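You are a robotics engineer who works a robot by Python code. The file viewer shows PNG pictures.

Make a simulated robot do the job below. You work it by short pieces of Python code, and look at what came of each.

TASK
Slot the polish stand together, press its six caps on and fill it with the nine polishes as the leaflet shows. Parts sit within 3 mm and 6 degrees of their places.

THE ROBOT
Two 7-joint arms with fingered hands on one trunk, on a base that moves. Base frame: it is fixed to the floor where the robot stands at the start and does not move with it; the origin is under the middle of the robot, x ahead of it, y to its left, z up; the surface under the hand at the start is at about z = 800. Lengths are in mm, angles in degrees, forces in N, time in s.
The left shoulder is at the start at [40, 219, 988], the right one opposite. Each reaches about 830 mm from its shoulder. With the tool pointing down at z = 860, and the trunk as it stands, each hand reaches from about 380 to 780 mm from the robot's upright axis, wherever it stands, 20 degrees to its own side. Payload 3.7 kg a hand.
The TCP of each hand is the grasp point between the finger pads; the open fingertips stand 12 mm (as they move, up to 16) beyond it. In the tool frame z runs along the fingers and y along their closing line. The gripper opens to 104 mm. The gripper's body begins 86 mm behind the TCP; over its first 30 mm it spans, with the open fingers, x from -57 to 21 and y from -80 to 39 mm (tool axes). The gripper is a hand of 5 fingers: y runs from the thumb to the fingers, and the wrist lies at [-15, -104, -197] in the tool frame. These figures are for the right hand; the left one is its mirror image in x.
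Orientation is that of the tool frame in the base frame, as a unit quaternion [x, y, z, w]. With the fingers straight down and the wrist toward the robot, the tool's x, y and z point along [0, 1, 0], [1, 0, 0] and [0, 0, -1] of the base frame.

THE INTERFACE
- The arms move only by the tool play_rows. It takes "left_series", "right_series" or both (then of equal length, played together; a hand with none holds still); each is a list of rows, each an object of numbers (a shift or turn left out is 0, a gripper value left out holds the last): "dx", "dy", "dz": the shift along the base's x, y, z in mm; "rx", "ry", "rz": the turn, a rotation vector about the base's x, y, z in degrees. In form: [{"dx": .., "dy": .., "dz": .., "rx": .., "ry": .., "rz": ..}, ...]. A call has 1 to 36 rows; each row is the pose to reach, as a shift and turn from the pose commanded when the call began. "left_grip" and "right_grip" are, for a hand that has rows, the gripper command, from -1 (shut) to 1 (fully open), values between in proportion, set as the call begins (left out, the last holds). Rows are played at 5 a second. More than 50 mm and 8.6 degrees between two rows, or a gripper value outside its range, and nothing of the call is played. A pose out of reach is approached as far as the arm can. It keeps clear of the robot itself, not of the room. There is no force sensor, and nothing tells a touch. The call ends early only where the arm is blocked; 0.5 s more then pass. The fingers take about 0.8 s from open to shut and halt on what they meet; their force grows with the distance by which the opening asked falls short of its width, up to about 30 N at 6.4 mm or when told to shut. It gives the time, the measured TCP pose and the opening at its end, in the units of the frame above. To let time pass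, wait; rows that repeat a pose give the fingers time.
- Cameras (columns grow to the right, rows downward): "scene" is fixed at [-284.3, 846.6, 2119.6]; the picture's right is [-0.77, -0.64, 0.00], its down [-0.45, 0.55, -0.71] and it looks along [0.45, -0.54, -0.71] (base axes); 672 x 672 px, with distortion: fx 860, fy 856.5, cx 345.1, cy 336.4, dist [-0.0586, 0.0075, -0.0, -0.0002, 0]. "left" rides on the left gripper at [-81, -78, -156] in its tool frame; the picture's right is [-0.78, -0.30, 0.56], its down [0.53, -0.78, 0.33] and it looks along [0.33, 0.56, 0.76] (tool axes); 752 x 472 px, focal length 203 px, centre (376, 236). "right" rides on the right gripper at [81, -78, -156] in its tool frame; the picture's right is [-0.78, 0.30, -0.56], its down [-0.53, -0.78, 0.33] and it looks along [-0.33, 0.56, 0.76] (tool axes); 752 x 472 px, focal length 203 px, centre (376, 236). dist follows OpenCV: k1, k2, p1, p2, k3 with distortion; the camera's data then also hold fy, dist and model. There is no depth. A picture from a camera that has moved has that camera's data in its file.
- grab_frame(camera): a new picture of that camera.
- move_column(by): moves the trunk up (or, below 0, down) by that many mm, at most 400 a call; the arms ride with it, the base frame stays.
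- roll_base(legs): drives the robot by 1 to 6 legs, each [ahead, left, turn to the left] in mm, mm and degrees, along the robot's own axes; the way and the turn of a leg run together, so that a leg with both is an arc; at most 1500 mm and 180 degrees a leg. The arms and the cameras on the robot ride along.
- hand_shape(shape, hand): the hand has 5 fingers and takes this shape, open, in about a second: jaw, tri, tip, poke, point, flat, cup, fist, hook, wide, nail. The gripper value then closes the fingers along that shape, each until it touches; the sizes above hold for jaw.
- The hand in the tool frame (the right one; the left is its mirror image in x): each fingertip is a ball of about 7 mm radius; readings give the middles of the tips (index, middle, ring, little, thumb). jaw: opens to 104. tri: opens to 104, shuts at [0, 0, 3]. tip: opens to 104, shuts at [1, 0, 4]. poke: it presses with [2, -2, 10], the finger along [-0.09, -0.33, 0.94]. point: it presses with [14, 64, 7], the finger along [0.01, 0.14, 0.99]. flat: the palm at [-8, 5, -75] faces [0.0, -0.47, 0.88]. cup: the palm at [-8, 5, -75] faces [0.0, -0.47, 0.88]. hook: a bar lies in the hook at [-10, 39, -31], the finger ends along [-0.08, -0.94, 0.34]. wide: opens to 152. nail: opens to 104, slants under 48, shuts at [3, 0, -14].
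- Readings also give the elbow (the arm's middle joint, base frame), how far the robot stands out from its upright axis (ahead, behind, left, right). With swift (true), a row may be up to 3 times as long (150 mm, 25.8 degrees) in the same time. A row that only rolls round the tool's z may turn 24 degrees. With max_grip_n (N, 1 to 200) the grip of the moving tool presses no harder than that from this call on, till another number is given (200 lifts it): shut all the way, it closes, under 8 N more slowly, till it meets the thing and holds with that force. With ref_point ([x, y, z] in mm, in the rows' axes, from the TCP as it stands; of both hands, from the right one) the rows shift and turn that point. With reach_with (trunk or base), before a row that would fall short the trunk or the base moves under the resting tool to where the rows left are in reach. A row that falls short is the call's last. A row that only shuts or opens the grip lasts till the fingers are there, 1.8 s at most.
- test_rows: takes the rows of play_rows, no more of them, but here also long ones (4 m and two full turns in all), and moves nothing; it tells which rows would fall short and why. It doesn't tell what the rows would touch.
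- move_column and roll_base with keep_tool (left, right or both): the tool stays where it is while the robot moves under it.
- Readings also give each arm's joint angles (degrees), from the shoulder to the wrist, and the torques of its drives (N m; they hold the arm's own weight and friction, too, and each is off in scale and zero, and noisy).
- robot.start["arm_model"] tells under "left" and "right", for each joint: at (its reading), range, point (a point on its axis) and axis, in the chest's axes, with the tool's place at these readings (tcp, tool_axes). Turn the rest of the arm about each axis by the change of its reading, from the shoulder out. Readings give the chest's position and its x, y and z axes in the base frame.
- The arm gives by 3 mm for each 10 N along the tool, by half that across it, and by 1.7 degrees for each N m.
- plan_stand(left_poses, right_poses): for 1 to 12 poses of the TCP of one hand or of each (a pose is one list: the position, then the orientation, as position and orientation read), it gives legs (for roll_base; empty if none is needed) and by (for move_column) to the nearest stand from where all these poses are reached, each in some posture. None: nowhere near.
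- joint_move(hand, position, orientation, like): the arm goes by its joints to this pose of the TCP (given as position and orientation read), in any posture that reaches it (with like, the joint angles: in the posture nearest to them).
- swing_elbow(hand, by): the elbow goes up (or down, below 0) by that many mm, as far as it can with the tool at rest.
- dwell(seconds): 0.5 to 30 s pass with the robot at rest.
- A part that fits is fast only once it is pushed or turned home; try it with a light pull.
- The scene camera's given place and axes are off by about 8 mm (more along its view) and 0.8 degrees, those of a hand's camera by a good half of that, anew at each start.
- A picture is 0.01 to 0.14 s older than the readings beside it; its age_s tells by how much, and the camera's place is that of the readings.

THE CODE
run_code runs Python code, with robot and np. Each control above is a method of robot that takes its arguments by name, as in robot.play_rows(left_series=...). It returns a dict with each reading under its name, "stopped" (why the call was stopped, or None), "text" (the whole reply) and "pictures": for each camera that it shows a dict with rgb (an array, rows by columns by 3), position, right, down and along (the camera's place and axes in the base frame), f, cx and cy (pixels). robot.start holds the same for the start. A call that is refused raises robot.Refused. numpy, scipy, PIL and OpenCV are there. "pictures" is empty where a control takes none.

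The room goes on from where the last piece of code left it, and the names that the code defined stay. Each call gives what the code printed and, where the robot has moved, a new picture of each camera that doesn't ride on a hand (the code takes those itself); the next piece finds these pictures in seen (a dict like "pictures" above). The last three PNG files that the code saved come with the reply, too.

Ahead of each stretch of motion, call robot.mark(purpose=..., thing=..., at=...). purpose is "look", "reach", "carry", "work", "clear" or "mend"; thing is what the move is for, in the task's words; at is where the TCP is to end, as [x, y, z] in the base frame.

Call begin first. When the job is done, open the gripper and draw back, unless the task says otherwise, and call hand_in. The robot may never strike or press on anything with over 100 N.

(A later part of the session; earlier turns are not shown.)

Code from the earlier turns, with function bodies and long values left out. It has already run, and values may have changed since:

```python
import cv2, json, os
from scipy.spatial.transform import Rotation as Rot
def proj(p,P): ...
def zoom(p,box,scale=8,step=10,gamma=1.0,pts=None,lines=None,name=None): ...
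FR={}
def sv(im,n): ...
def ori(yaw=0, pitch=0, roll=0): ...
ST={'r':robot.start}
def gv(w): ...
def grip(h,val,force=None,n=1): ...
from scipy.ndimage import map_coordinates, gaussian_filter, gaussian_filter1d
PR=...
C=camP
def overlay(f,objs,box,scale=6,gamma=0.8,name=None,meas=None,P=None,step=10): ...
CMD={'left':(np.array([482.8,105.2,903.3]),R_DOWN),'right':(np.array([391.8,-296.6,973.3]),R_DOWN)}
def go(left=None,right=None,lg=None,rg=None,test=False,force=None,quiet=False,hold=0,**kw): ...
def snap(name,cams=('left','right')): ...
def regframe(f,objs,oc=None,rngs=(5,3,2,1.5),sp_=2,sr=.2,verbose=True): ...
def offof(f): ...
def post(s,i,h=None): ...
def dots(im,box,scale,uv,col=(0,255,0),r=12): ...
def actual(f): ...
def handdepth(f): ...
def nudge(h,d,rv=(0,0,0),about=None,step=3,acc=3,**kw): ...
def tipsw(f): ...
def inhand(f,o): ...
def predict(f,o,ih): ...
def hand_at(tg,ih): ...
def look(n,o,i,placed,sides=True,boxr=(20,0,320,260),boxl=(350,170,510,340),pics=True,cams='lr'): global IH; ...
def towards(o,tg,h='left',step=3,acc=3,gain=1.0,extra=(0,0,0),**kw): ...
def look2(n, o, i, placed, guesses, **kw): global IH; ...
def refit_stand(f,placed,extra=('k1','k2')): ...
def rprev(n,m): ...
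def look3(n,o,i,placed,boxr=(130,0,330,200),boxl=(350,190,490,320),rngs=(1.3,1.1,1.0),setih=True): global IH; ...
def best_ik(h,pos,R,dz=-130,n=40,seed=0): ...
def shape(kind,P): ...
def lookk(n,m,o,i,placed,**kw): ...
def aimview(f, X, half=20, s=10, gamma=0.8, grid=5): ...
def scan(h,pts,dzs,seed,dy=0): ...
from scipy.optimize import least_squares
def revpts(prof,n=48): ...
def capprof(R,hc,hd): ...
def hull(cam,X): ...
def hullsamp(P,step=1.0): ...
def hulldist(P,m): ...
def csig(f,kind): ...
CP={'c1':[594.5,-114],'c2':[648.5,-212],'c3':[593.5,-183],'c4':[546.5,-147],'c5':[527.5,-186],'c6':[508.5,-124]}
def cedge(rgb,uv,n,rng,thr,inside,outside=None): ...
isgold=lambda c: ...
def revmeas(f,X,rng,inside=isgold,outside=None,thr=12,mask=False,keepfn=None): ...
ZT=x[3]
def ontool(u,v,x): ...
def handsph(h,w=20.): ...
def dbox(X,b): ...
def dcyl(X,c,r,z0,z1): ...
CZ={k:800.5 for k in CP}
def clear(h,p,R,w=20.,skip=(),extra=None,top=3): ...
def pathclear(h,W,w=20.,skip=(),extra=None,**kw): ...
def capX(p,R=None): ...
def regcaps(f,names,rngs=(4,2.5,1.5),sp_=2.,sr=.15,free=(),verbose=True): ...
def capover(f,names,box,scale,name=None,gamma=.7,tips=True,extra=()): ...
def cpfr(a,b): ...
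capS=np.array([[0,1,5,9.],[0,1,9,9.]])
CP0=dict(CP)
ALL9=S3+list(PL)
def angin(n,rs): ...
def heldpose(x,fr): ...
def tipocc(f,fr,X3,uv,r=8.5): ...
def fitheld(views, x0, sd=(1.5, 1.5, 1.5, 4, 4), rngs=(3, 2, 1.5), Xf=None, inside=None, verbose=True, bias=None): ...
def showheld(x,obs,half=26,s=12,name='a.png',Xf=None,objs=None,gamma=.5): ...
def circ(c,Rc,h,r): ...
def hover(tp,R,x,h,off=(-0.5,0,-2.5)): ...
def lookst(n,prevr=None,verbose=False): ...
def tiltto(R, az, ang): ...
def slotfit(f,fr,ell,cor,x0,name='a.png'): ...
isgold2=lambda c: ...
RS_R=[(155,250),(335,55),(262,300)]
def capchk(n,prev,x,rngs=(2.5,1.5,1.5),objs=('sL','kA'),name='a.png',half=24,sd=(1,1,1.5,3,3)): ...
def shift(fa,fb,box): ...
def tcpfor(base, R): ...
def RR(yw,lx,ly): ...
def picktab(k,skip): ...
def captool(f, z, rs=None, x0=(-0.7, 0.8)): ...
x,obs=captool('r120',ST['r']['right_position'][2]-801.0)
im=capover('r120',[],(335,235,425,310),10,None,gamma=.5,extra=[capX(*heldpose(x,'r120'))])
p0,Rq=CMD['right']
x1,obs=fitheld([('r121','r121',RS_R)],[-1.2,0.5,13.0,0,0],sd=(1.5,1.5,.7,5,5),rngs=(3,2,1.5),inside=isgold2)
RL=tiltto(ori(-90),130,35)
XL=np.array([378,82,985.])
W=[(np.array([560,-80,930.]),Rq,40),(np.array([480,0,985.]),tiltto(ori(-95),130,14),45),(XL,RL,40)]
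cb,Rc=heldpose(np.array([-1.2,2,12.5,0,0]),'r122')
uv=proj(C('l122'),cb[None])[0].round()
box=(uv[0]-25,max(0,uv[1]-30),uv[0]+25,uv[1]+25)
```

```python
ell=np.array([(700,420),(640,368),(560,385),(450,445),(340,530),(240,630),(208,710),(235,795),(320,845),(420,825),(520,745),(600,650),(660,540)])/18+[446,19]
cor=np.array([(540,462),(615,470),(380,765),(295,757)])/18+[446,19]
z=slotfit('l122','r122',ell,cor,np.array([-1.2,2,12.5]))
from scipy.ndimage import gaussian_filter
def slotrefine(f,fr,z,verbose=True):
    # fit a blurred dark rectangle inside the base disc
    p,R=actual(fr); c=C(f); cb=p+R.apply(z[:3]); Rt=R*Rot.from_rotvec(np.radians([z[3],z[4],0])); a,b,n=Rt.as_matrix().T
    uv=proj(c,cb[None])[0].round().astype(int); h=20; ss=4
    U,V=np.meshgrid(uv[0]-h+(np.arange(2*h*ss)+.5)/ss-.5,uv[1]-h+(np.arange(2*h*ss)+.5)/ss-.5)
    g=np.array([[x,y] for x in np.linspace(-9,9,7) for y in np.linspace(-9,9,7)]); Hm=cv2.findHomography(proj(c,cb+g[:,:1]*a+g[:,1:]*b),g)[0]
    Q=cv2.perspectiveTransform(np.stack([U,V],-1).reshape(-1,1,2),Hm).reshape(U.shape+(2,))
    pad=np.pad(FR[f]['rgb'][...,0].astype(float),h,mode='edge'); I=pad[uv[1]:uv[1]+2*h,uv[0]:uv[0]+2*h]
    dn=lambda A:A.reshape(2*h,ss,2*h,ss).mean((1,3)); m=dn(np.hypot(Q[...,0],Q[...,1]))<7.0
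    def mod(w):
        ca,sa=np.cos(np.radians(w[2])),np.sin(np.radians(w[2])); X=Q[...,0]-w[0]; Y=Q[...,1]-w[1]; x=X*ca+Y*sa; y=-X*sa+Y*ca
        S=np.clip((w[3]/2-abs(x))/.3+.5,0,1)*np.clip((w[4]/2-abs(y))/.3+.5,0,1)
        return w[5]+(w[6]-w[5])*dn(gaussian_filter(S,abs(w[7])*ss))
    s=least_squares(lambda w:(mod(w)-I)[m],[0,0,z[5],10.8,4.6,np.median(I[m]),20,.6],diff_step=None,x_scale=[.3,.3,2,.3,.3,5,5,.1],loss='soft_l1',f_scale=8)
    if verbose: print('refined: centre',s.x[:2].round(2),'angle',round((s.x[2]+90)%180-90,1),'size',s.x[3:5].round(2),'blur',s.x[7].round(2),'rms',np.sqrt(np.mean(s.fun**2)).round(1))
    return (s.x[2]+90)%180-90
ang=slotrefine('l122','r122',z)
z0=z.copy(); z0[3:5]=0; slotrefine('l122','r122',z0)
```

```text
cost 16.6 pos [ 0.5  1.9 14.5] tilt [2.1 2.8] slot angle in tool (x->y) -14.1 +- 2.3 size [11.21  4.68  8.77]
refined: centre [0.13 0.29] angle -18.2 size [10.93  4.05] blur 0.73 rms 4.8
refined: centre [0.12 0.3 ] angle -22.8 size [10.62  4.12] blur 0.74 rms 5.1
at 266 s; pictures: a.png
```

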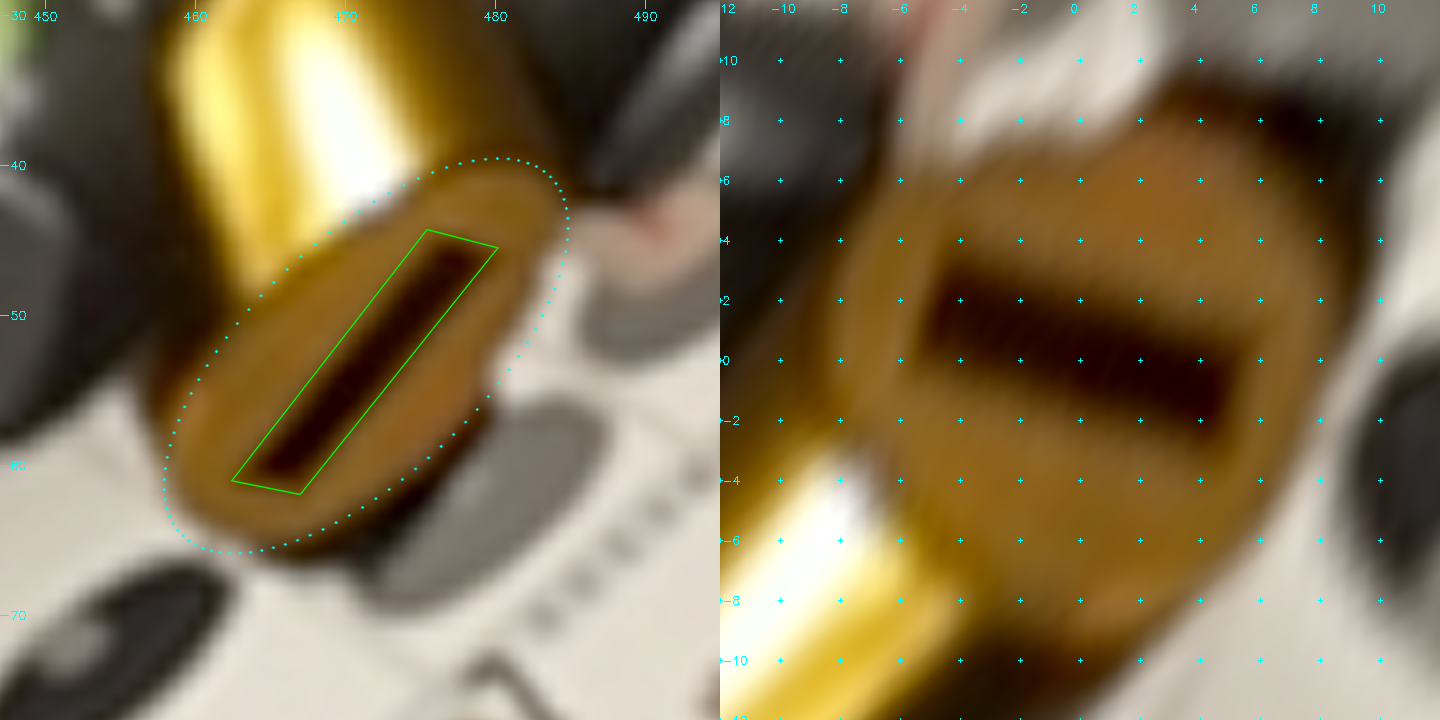

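```python
def walltilt(f,fr,z):
    p,R=actual(fr); c=C(f); cb=p+R.apply(z[:3]); d=R.inv().apply(c['position']-cb); az=np.arctan2(d[1],d[0])
    img=FR[f]['rgb'].astype(np.float32).sum(2); out=[]
    ax=np.array([np.cos(az),np.sin(az),0]); ay=np.array([-np.sin(az),np.cos(az),0])
    t0=np.array([z[3],z[4],0]); tb=t0@ay
    A,Hh=np.meshgrid(az+np.radians(np.linspace(-55,55,45)),np.linspace(2,9,15))
    for t in np.arange(-10,10.1,.5):
        Rt=R*Rot.from_rotvec(np.radians(t*ax+tb*ay))
        X=cb+Rt.apply(np.stack([8.7*np.cos(A),8.7*np.sin(A),-Hh],-1).reshape(-1,3)); uv=proj(c,X)
        I=map_coordinates(img,[uv[:,1],uv[:,0]],order=1).reshape(A.shape); I=I/I.mean(1,keepdims=True)
        out.append((I.var(0).mean(),t))
    v,t=min(out); tt=t*ax+tb*ay; print('tilt about the view axis: ellipse',(t0@ax).round(1),'highlights',t,'-> tilt',tt[:2].round(1)); z2=z.copy(); z2[3:5]=tt[:2]; return z2
z2=walltilt('l122','r122',z); slotrefine('l122','r122',z2)
zc2=np.array([-1.4,-1.3,13.2,2.1,1.4,16.1,10.8,4.8,8.9]); slotrefine('l113','r113',zc2); slotrefine('l113','r113',walltilt('l113','r113',zc2))
print(np.degrees((actual('r122')[1]*CMD['right'][1].inv()).as_rotvec()))
```

```text
tilt about the view axis: ellipse -3.5 highlights -1.0 -> tilt [0.5 0.9]
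refined: centre [0.13 0.29] angle -21.4 size [10.7   4.11] blur 0.74 rms 5.0
refined: centre [ 0.02 -0.05] angle 14.6 size [10.57  4.38] blur 0.66 rms 6.5
tilt about the view axis: ellipse -2.3 highlights -1.0 -> tilt [1.4 0.3]
refined: centre [ 0.02 -0.05] angle 13.8 size [10.41  4.45] blur 0.66 rms 6.6
[-0.08096979  0.25257768 -0.10402915]
at 266 s; pictures: none, as the robot has not moved
```

```python
tp=post('sL',1); print(tp)
xh=np.array([-0.9,2.0,13.0,0,0]); R1=RR(-113,-5,0)
ph=hover(tp,R1,xh,5.5,off=(-0.8,0,-1)); print(ph)
print(clear('right',ph+[0,0,-16],R1,w=10,skip=('sL','kB')),clear('right',ph+[0,0,-16],RR(-113,-2,0),w=24,skip=('sL','kB')))
W=[(ph+[-8,6,38],R1,30),(ph+[0,0,15],R1,18),(ph,R1,9)]
pathclear('right',W,w=10,extra=capS)
go(right=W+[(ph+[0,0,-22],R1,20)],test=True)
```

```text
[397.42402127  52.23389424 895.39241132]
[398.69478702  53.72324593 914.98325588]
[(10.3, 'kC', [0, -22, -18]), (12.5, 'wC', [0, -12, 3]), (21.8, 'wB', [-8, 12, 4])] [(10.9, 'wC', [0, -19, 3]), (11.1, 'kC', [0, -24, -8]), (22.3, 'wB', [-8, 19, 4])]
58s2 57s2 54s2 50s2 48s2 45s2 42s2 40kC 36kC 28kC 17kC 9sL 2sL
15 rows: every row is in reach
right fingertips at the last pose, as now bent (base frame): [[403.0, 39.0, 889.0], [385.0, 45.0, 886.0], [371.0, 67.0, 955.0], [361.0, 73.0, 960.0], [404.0, 65.0, 889.0]]
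at 266 s; pictures: scene
```

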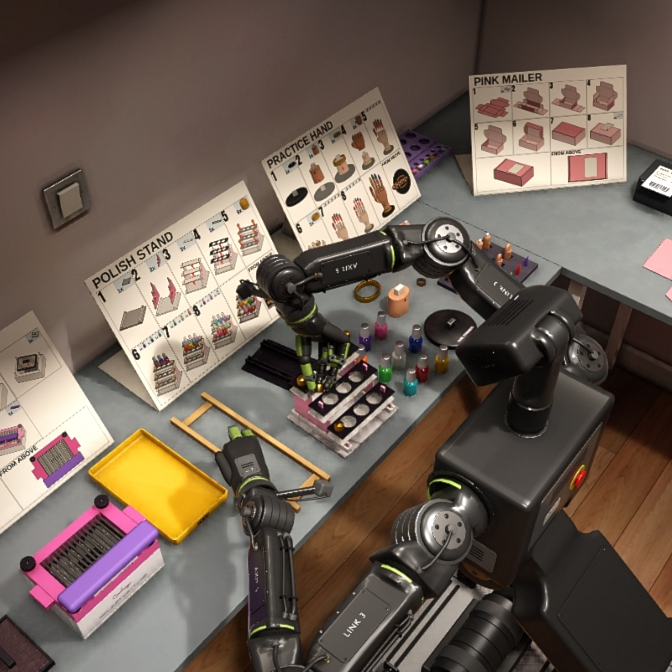

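```python
go(right=W)
x2=capchk('123',None,xh,sd=(1.2,1.2,1.5,2.5,2.5))
```

```text
right t 269.3 p [399.2  53.  912.2] -cmd [ 0.5 -0.7 -2.8] [-0.19  0.01 -0.1 ] w 8.2 q [120.2, -15.1, -109.7, 65.8, -52.2, 115.0, 6.7] tq [12.92, 3.48, 4.22, -3.43, 0.17, 0.62, 0.14] el [302.8, -117.1, 1156.2]
fr r [-0.05, 0.64, -0.77, -0.11, -0.45, 0.13] l [0.76, -0.53, -0.19, -0.04, 0.08, 0.05] off [ 0.17 -0.46 -2.4 ]
[('r123', 17), ('l123', 41)] res 0.17 x [ 0.1   1.36 12.76  0.26 -0.81] sd [0.26 0.31 0.14 1.71 1.66]
cap base - tip top [ 1.07 -0.53  4.11] axis [-0.095  0.006  0.995]
cap base - tip top [ 2.21 -0.33  4.46] axis [-0.084 -0.004  0.996]
[[9.6, 11.5, 4.2], [-8.8, 12.8, 3.8], [-0.1, -13.3, 3.7]]
at 269 s; pictures: scene, a.png
```

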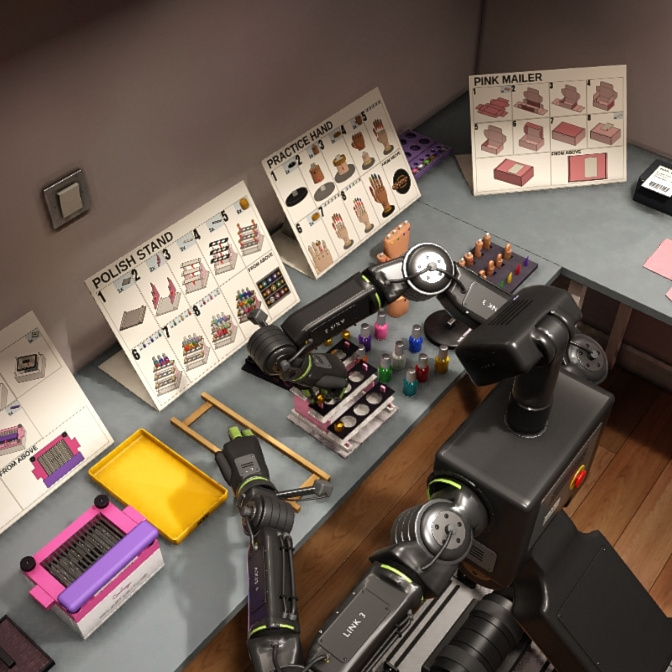

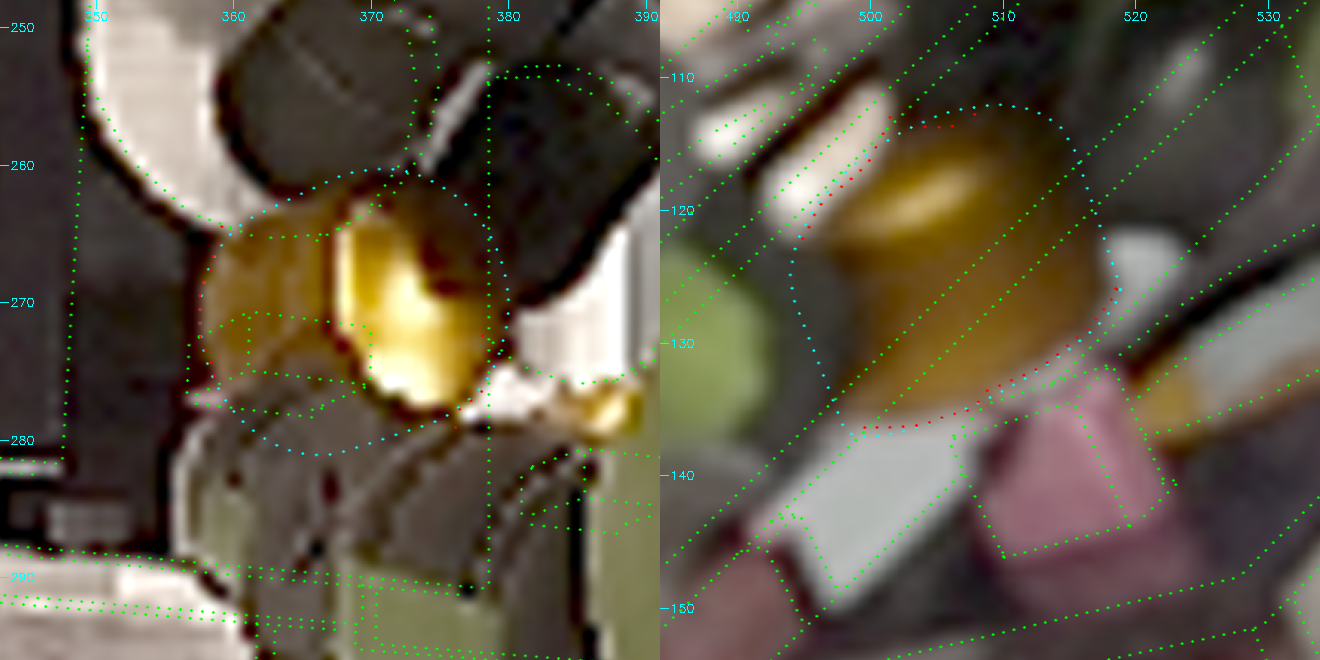

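```python
xh=x2.copy(); xh[3:]=0
nudge('right',(-1.8,0.3,-2.8))
x2=capchk('124','123',xh,sd=(1,1,1.5,2.5,2.5))
```

```text
right t 270.2 p [397.   53.8 911.7] -cmd [ 0.1 -0.2 -0.5] [-0.19  0.01 -0.1 ] w 5.4 q [120.1, -15.0, -109.7, 66.3, -52.1, 114.6, 7.1] tq [12.78, 3.63, 3.87, -3.92, -0.03, 0.65, 0.09] el [305.3, -119.4, 1151.1]
fr r [-0.79, 1.06, 0.84, -0.25, -0.55, 0.09] l [0.81, -0.52, -0.3, -0.06, 0.1, 0.04] off [ 0.05 -0.59 -1.16]
[('r124', 13), ('l124', 35)] res 0.18 x [ 0.17  1.75 13.55 -1.21  1.85] sd [0.31 0.4  0.14 2.23 2.25]
cap base - tip top [ 0.3  -0.16  2.9 ] axis [-0.096  0.006  0.995]
cap base - tip top [ 0.29 -0.55  2.1 ] axis [-0.117  0.038  0.992]
[[9.6, 11.5, 4.2], [-9.3, 11.5, 4.6], [1.1, -13.0, 4.3]]
at 270 s; pictures: scene, a.png
```

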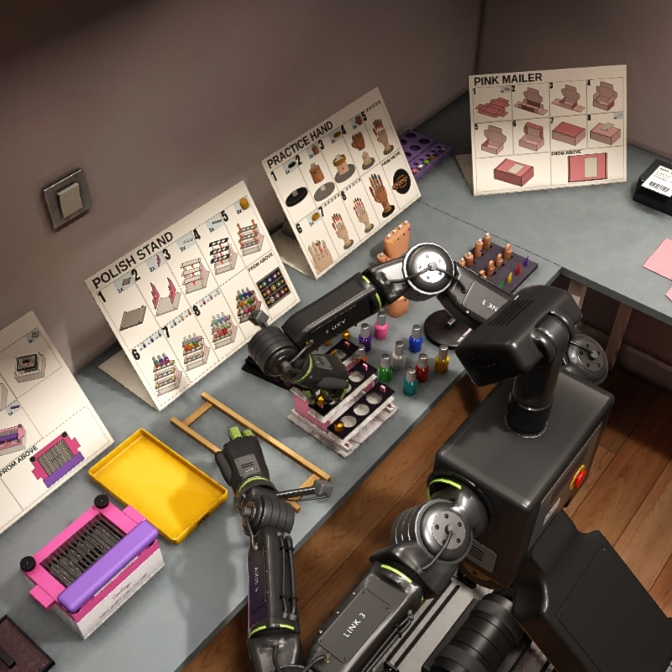

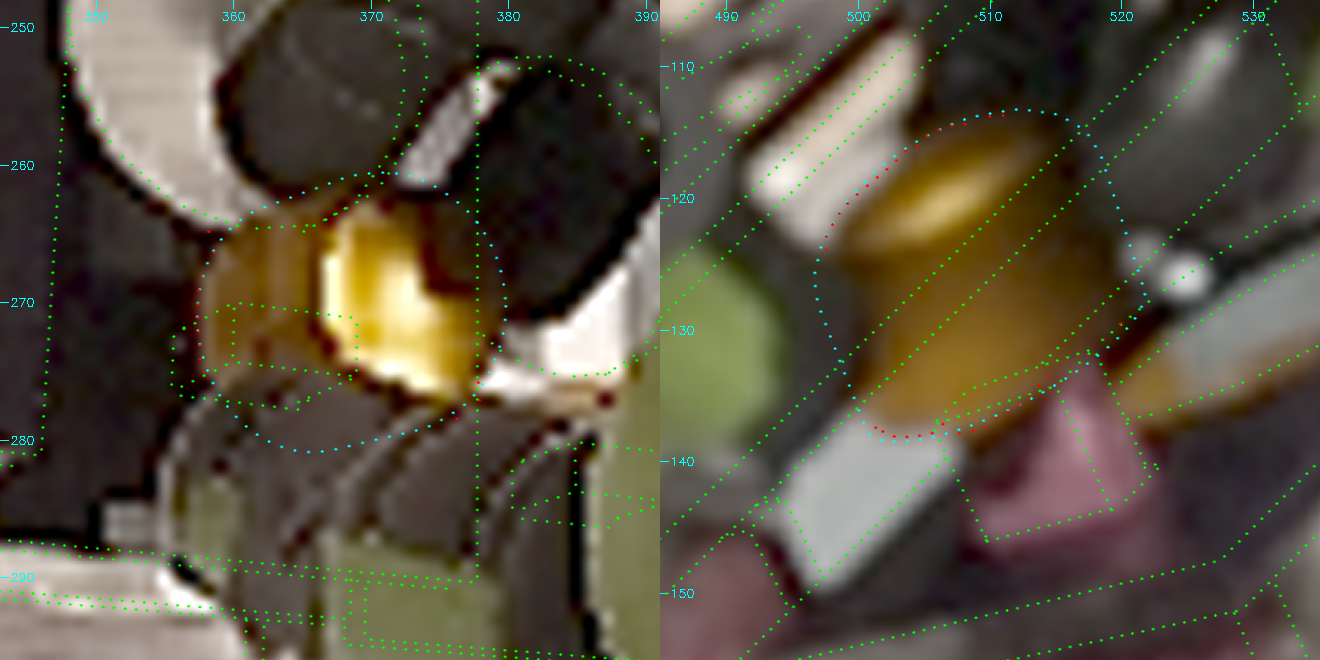

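```python
robot.mark(purpose='work',thing='gold cap 3',at=[398,53,898])
p0,Rq=CMD['right']
go(right=[(p0+[-0.2,0.4,-1.4],Rq,1.5),(p0+[-0.2,0.4,-5.6],Rq,1.6)],acc=2)
xh=np.array([0.1,1.5,13.1,0,0])
x2=capchk('125','124',xh)
```

```text
right t 271.3 p [396.6  53.5 904.9] -cmd [-0.1 -0.9 -1.7] [-0.19  0.01 -0.1 ] w 6.3 q [118.5, -14.7, -108.7, 67.0, -53.7, 114.7, 8.3] tq [12.51, 3.31, 3.91, -3.2, 0.05, 0.62, 0.12] el [306.6, -119.6, 1148.4]
fr r [-1.08, 0.05, -0.08, -0.08, -0.44, 0.14] l [0.58, -0.49, -0.2, -0.04, 0.1, 0.04] off [-0.21 -0.37 -1.55]
[('r125', 20), ('l125', 31)] res 0.12 x [ 0.06  1.38 13.5  -4.41  1.83] sd [0.26 0.29 0.16 2.5  2.06]
cap base - tip top [-0.19  0.34 -3.44] axis [-0.095  0.005  0.995]
cap base - tip top [-0.14  0.46 -3.83] axis [-0.094  0.088  0.992]
[[9.6, 11.5, 4.2], [-7.4, 13.9, 5.0], [-0.6, -13.4, 3.6]]
at 271 s; pictures: scene, a.png
```

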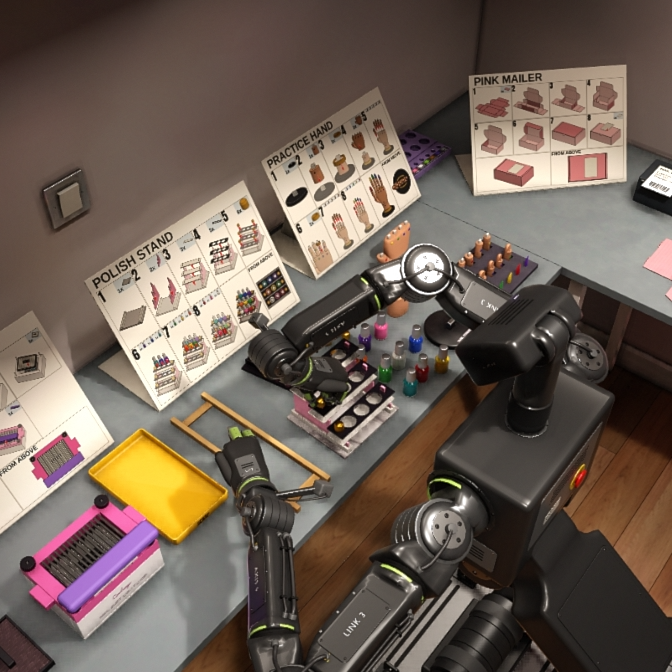

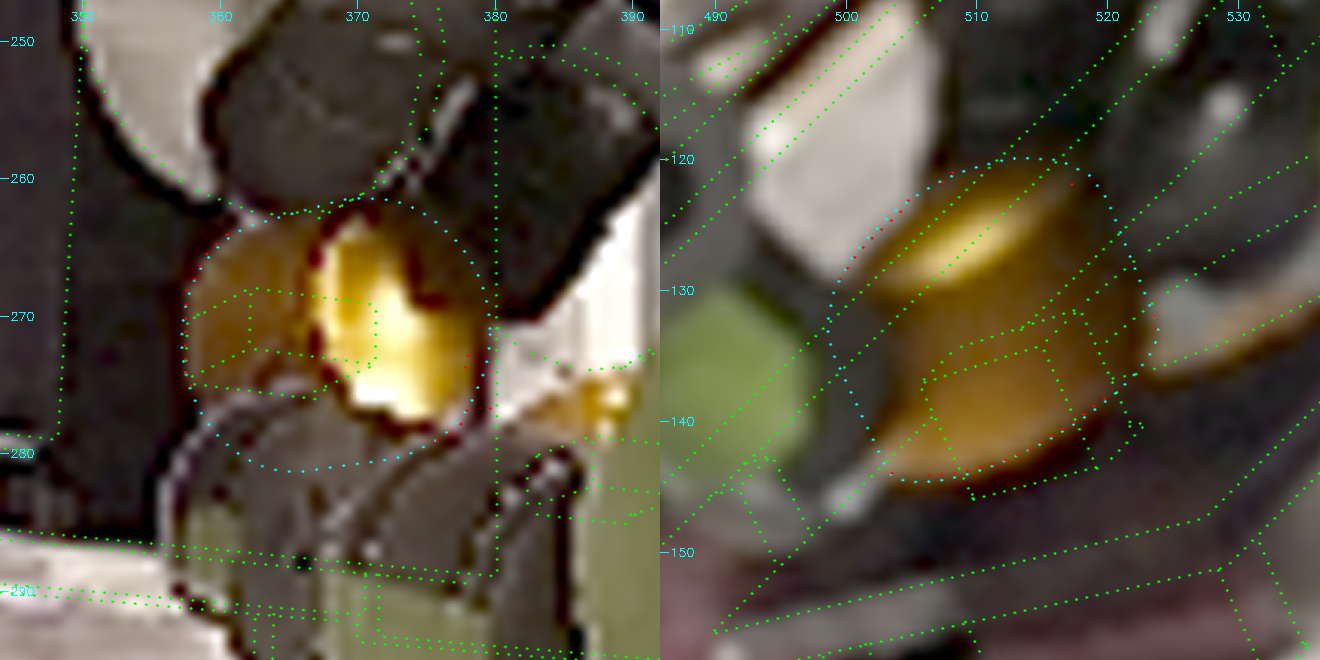

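```python
def press(x,rv,depth,d=(0,0)):
    p0,Rq=CMD['right']; cc=p0+Rq.apply(x[:3]); dR=Rot.from_rotvec(np.radians(rv))
    p1=cc+dR.apply(p0-cc)+[d[0],d[1],-4.5]; Rn=dR*Rq
    go(right=[(p1,Rn,2),(p1+[0,0,-(10.1-depth-4.5+7.2)],Rn,2.2)],acc=2,rg=-1,force=16,hold=1)
press(xh,(0,4.5,0),3.7)
x2=capchk('126','125',xh,name='b.png')
```

```text
right t 275.2 p [397.9  54.  897.6] -cmd [ 0.2 -0.4  4.6] [-0.23 -0.04 -0.21] w 7.8 q [117.4, -15.9, -111.1, 63.1, -51.1, 115.8, 3.9] tq [7.7, 1.09, 2.62, -1.37, 0.91, -0.43, -0.04] el [308.3, -114.9, 1138.6]
fr r [0.6, 3.02, -0.48, -0.45, -0.17, 0.16] l [1.0, -0.22, 0.77, 0.07, 0.27, 0.05] off [-0.14 -0.6   3.52]
[('r126', 13), ('l126', 14)] res 0.23 x [-0.08  0.02 10.23 -6.34  1.21] sd [0.35 1.09 0.21 7.13 2.82]
cap base - tip top [ -0.17   0.02 -11.96] axis [-0.013  0.012  1.   ]
cap base - tip top [ 0.21  1.48 -9.1 ] axis [0.011 0.121 0.993]
[[8.4, 10.3, 3.1], [-9.4, 12.4, 4.0], [-0.2, -12.1, 3.6]]
at 275 s; pictures: scene, b.png
```

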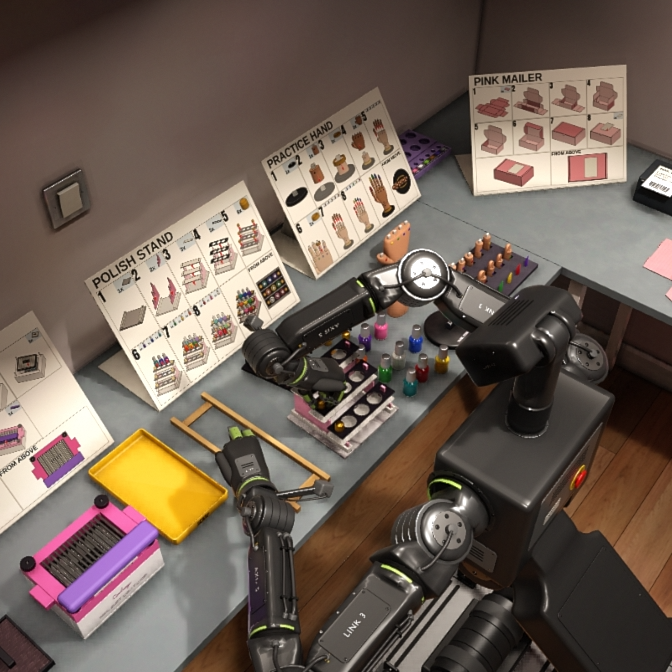

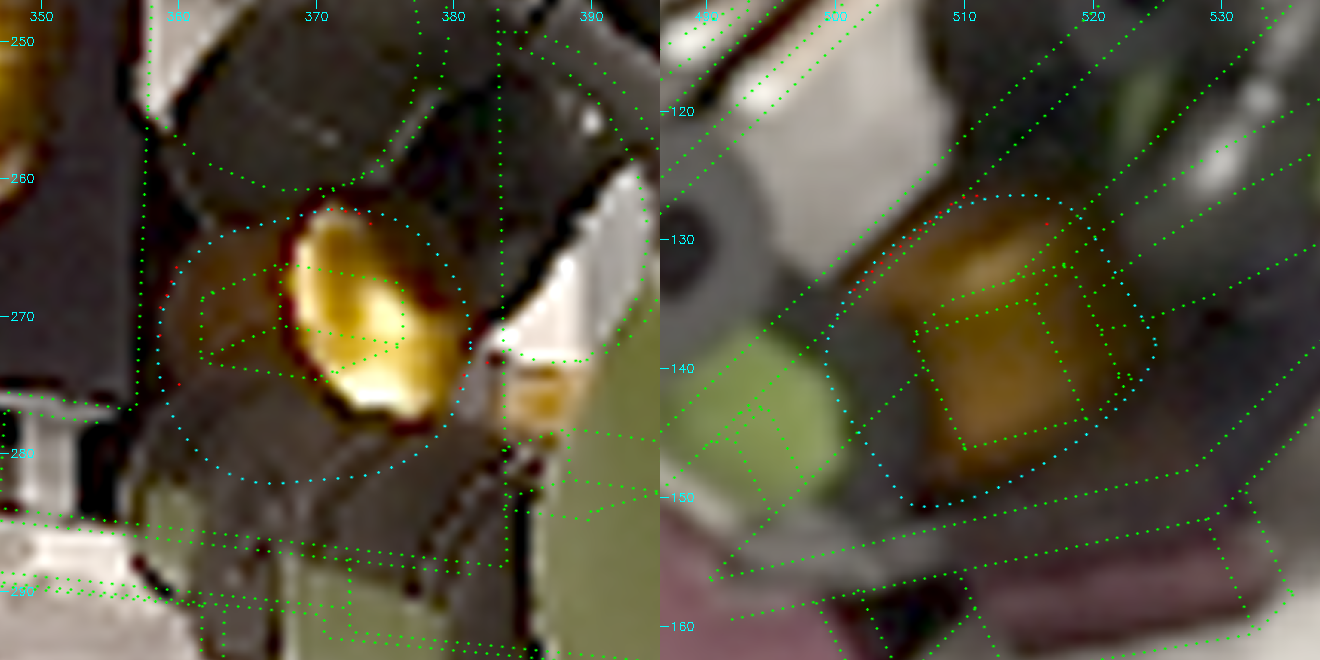

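```python
p0,Rq=CMD['right']
go(right=[(p0+[0,0,8.3],Rq,3)],acc=3)
snap('127')
box=(470,105,590,205)
sv(np.hstack([zoom(FR['l126'],box,6,gamma=.55),zoom(FR['l127'],box,6,gamma=.55)]),'a.png')
for nm,b in dict(base=(476,198,520,216),shelfC=(456,144,490,162),cap=(504,126,524,146),shelfB=(496,160,540,176),shelfA=(552,184,615,198)).items(): print(nm,shift('l126','l127',b))
```

```text
right t 276.4 p [397.9  53.4 898.7] -cmd [ 0.2 -1.  -2.6] [-0.16  0.3  -0.07] w 7.8 q [117.9, -16.4, -112.1, 62.6, -50.1, 115.5, 2.9] tq [13.34, 3.39, 4.22, -3.08, 0.29, 0.83, 0.13] el [307.1, -112.1, 1142.4]
base [ 0.64 -0.23  0.94]
shelfC [-0.15 -0.7   0.99]
cap [-0.2  -0.94  0.98]
shelfB [ 0.65 -0.66  0.98]
shelfA [ 0.23 -0.44  0.98]
at 276 s; pictures: scene, a.png
```

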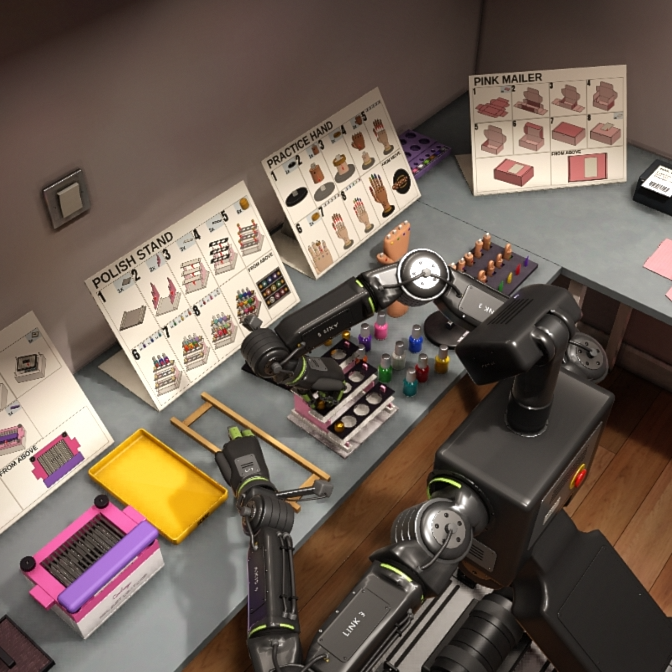

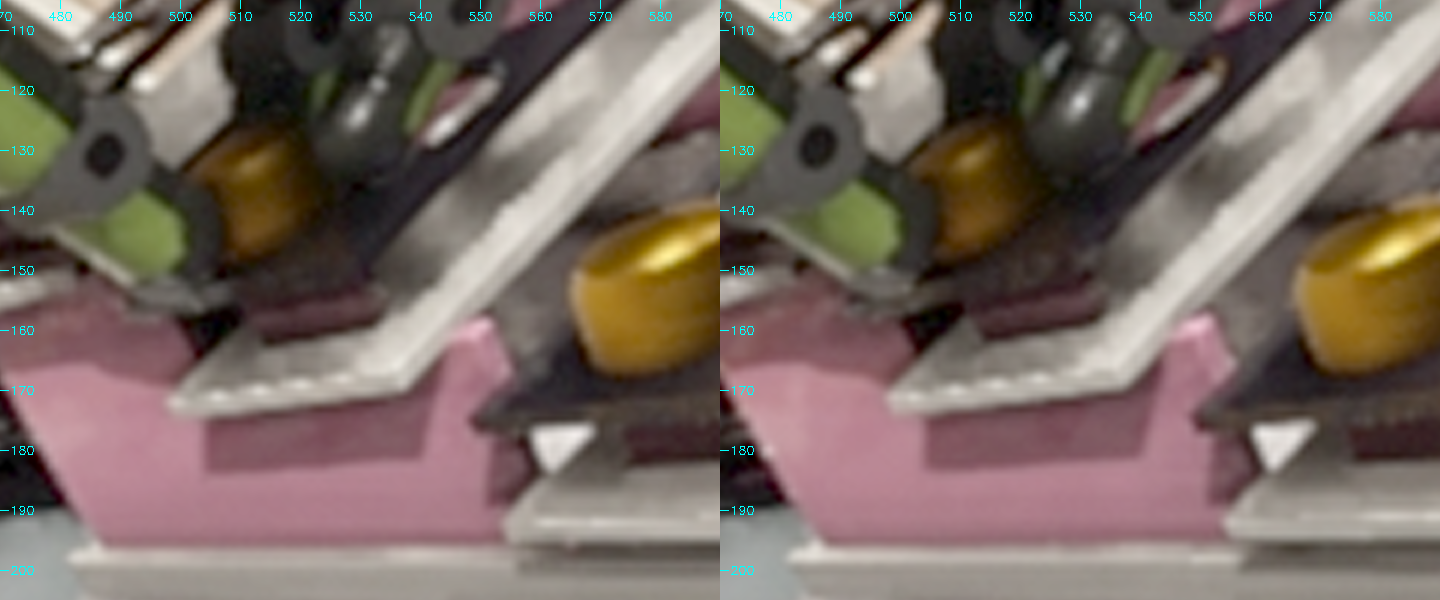

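```python
nudge('right',(0,0,2.3))
snap('128')
sv(np.hstack([zoom(FR['l126'],box,6,gamma=.55),zoom(FR['l128'],box,6,gamma=.55)]),'a.png')
for nm,b in dict(base=(476,198,520,216),shelfC=(456,144,490,162),cap=(504,126,524,146),shelfB=(496,160,540,176),shelfA=(552,184,615,198)).items(): print(nm,shift('l126','l128',b))
```

```text
right t 277.1 p [398.5  53.6 902.8] -cmd [ 0.8 -0.8 -0.8] [-0.07  0.16 -0.07] w 7.6 q [118.2, -16.2, -112.0, 62.7, -50.0, 115.7, 3.0] tq [13.31, 3.59, 4.07, -3.92, 0.02, 0.98, 0.04] el [304.5, -113.3, 1143.6]
base [ 0.6  -0.14  0.97]
shelfC [-0.06 -2.73  0.92]
cap [-0.11 -3.55  0.95]
shelfB [-0.06 -2.86  0.98]
shelfA [-0.39 -2.64  0.96]
at 277 s; pictures: scene, a.png
```

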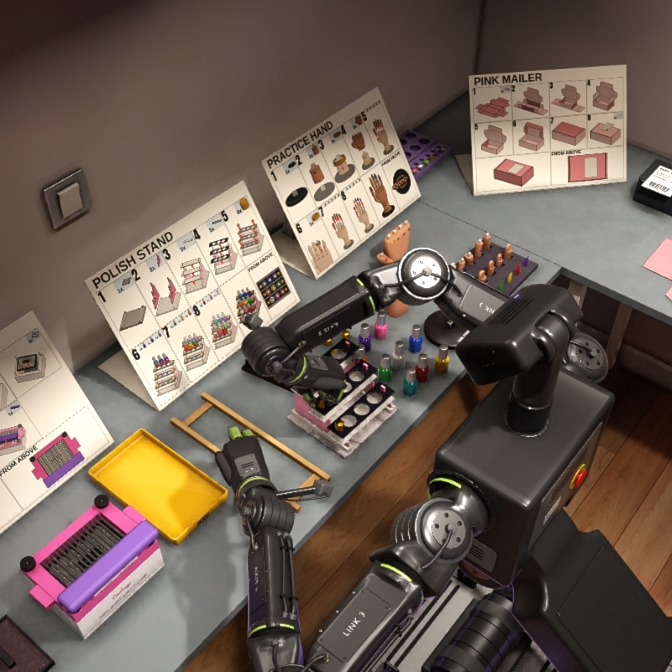

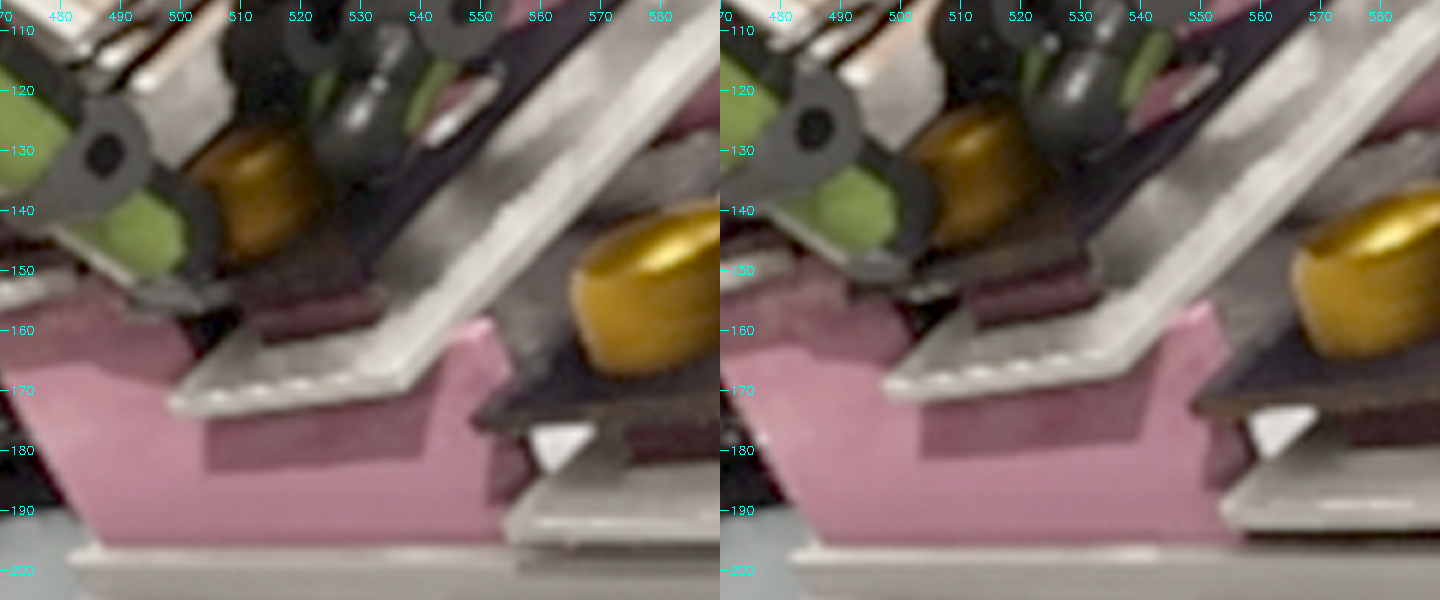

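```python
p0,Rq=CMD['right']
go(right=[(p0+[0,0,-5.3],Rq,3)],acc=3)
robot.mark(purpose='clear',thing='gold cap 3',at=[398,53,935])
grip('right',gv(25),force=200,n=2)
CP['s3']=tp[:2].copy(); CZ['s3']=tp[2]-10.1
tgt=np.r_[CP['c5'],ZT]
for yw in (-40,-45,-50,-55,-60):
    for lx in (0,3,5):
        R=RR(yw,lx,0); print(yw,lx,clear('right',tcpfor(tgt,R),R,w=25,skip=('c5',),top=3))
```

```text
right t 278.2 p [397.8  53.5 898.3] -cmd [ 0.1 -0.9  0. ] [-0.09  0.05 -0.18] w 7.6 q [117.9, -16.3, -112.1, 62.8, -50.2, 115.4, 3.2] tq [12.66, 3.15, 4.19, -2.86, 0.58, 0.67, 0.01] el [305.8, -111.2, 1143.8]
right t 279.7 p [397.8  52.9 898.6] -cmd [ 0.1 -1.5  0.3] [-0.07  0.16 -0.07] w 25.0 q [117.8, -16.3, -112.1, 62.8, -50.2, 115.3, 3.1] tq [13.32, 3.84, 3.74, -3.9, 0.05, 0.76, 0.14] el [308.6, -113.6, 1141.4]
  tips [[7.4, 20.3, 4.0], [-9.1, 21.7, 4.1], [-24.8, -6.1, -58.1], [-36.6, -8.5, -62.2], [0.1, -20.7, 2.7]]
-40 0 [(5.6, 'purple', [0, -39, -56]), (17.7, 'pink', [-39, -3, -51]), (25.3, 'c6', [0, -30, -18])]
-40 3 [(7.9, 'purple', [0, -39, -56]), (19.9, 'pink', [-39, -3, -51]), (25.7, 'c6', [0, -30, -18])]
-40 5 [(9.5, 'purple', [0, -39, -56]), (21.5, 'pink', [-39, -3, -51]), (25.9, 'c6', [0, -30, -18])]
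-45 0 [(8.8, 'purple', [0, -39, -65]), (17.0, 'pink', [-41, 8, -47]), (23.4, 'c6', [0, -30, -18])]
-45 3 [(11.3, 'purple', [0, -39, -56]), (19.4, 'pink', [-41, 8, -47]), (23.8, 'c6', [0, -30, -18])]
-45 5 [(12.9, 'purple', [0, -39, -56]), (21.1, 'pink', [-41, 8, -47]), (24.0, 'c4', [0, -25, -8])]
-50 0 [(11.0, 'purple', [-39, -3, -51]), (15.4, 'pink', [-44, 19, -51]), (21.8, 'c6', [0, -30, -18])]
-50 3 [(13.0, 'purple', [-39, -3, -51]), (18.0, 'pink', [-41, 8, -47]), (22.2, 'c4', [0, -25, -8])]
-50 5 [(14.4, 'purple', [-39, -3, -51]), (19.6, 'pink', [-41, 8, -47]), (21.9, 'c4', [0, -25, -8])]
-55 0 [(7.7, 'purple', [-39, -3, -51]), (12.5, 'pink', [-44, 20, -60]), (20.4, 'c4', [0, -25, -8])]
-55 3 [(9.7, 'purple', [-39, -3, -51]), (15.3, 'pink', [-44, 19, -51]), (20.0, 'c4', [0, -25, -8])]
-55 5 [(11.2, 'purple', [-39, -3, -51]), (17.2, 'pink', [-44, 19, -51]), (19.7, 'c4', [0, -25, -8])]
-60 0 [(4.5, 'purple', [-39, -3, -51]), (10.2, 'pink', [-44, 20, -60]), (18.2, 'c4', [0, -25, -8])]
-60 3 [(6.6, 'purple', [-39, -3, -51]), (12.9, 'pink', [-44, 19, -51]), (17.8, 'c4', [0, -25, -8])]
-60 5 [(8.2, 'purple', [-39, -3, -51]), (14.8, 'pink', [-44, 19, -51]), (17.5, 'c4', [0, -25, -8])]
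at 280 s; pictures: scene
```

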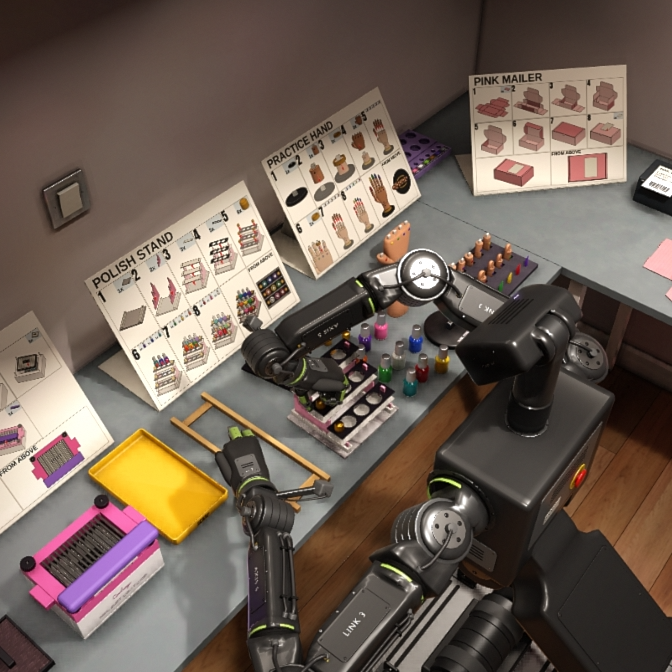

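```python
p0,Rq=CMD['right']
R2=RR(-49,2,0); pt=tcpfor(tgt,R2)+[2.8,1.0,1.0]
W=[(p0+[-2,0,28],Rq,12),(p0+[5,-10,66],Rq,25),(np.array([470,-70,975.]),ori(-85),45),(pt+[3,8,110],R2,45),(pt+[1,0,60],R2,28),(pt+[0,0,21],R2,14)]
pathclear('right',W+[(pt,R2,7)],w=25)
go(right=W+[(pt,R2,14)],test=True)
robot.mark(purpose='reach',thing='gold cap 4',at=[526,-185,813])
go(right=W)
snap('129')
for i,v in enumerate([-1.5,-0.5,-1.5,0,0.05,0]): PR['fr.r129.%d'%i]=v; PR['fr.l129.%d'%i]=0.
regframe('l129',ALL9,rngs=(4,3,2,1.5,1.5))
box=(440,95,620,205)
im=overlay('l129',ALL9,box,7)
for k in('s1','s2','s3'): dots(im,box,7,hullsamp(hull(C('l129'),capX(np.r_[CP[k],CZ[k]]))[0])[0],(0,255,255))
sv(im,'a.png')
regcaps('r129',['c4','c6','c5'])
p,R=actual('r129'); print('TCP-cap',(p-tgt).round(2),offof('r129'),'wanted',(tcpfor(tgt,R2)-tgt).round(2))
capover('r129',['c4','c5','c6'],(230,200,480,440),4,'b.png')
```

```text
4s3 13s3 19kC 28s2 28s2 36s2 41sR 41sR 44kC 40kC 48kC 63kC 57pur 39pur 28pur 25pur 22c5 12c5 6c5 4c5 4c5
20 rows: right hand would fall short: row 4 (row 4: the arm would meet the robot's body; short by 11.0 mm and 0.0 degrees; another posture of the arm reaches the last pose; with reach_with the robot looks for a place from which the rows are in reach)
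right fingertips at the last pose, as now bent (base frame): [[547.0, -194.0, 809.0], [535.0, -206.0, 810.0], [507.0, -196.0, 873.0], [497.0, -202.0, 877.0], [514.0, -168.0, 811.0]]
right t 280.8 p [399.   47.1 945.2] -cmd [-129.5  230.5  110. ] [ -0.99  -2.13 -64.07] w 24.6 q [128.5, -18.3, -120.6, 60.1, -39.4, 115.4, -5.3] tq [12.3, 5.28, 3.19, -4.25, -0.09, 0.8, 0.1] el [278.5, -102.2, 1188.1]
l129 B:382/538(0.20) sR:86/110(0.34) sL:67/163(0.20) wA:158/205(0.15) wB:81/170(0.19) wC:113/188(0.14) kA:324/526(0.26) kB:269/383(0.20) kC:213/288(0.38)
r129 [('c4', 52), ('c6', 48), ('c5', 48)] res 0.09 fr [ 2.34 -1.09 -1.07  0.01 -0.02 -0.28] sd [1.   0.83 1.05]
TCP-cap [-124.42  232.47  143.82] (array([-127.62303671,  230.42186019,  109.03170022]), array([ -1.00404832,  -2.14580335, -64.40396348])) wanted [ 0.41  1.04 12.79]
at 281 s; pictures: scene, a.png, b.png
```

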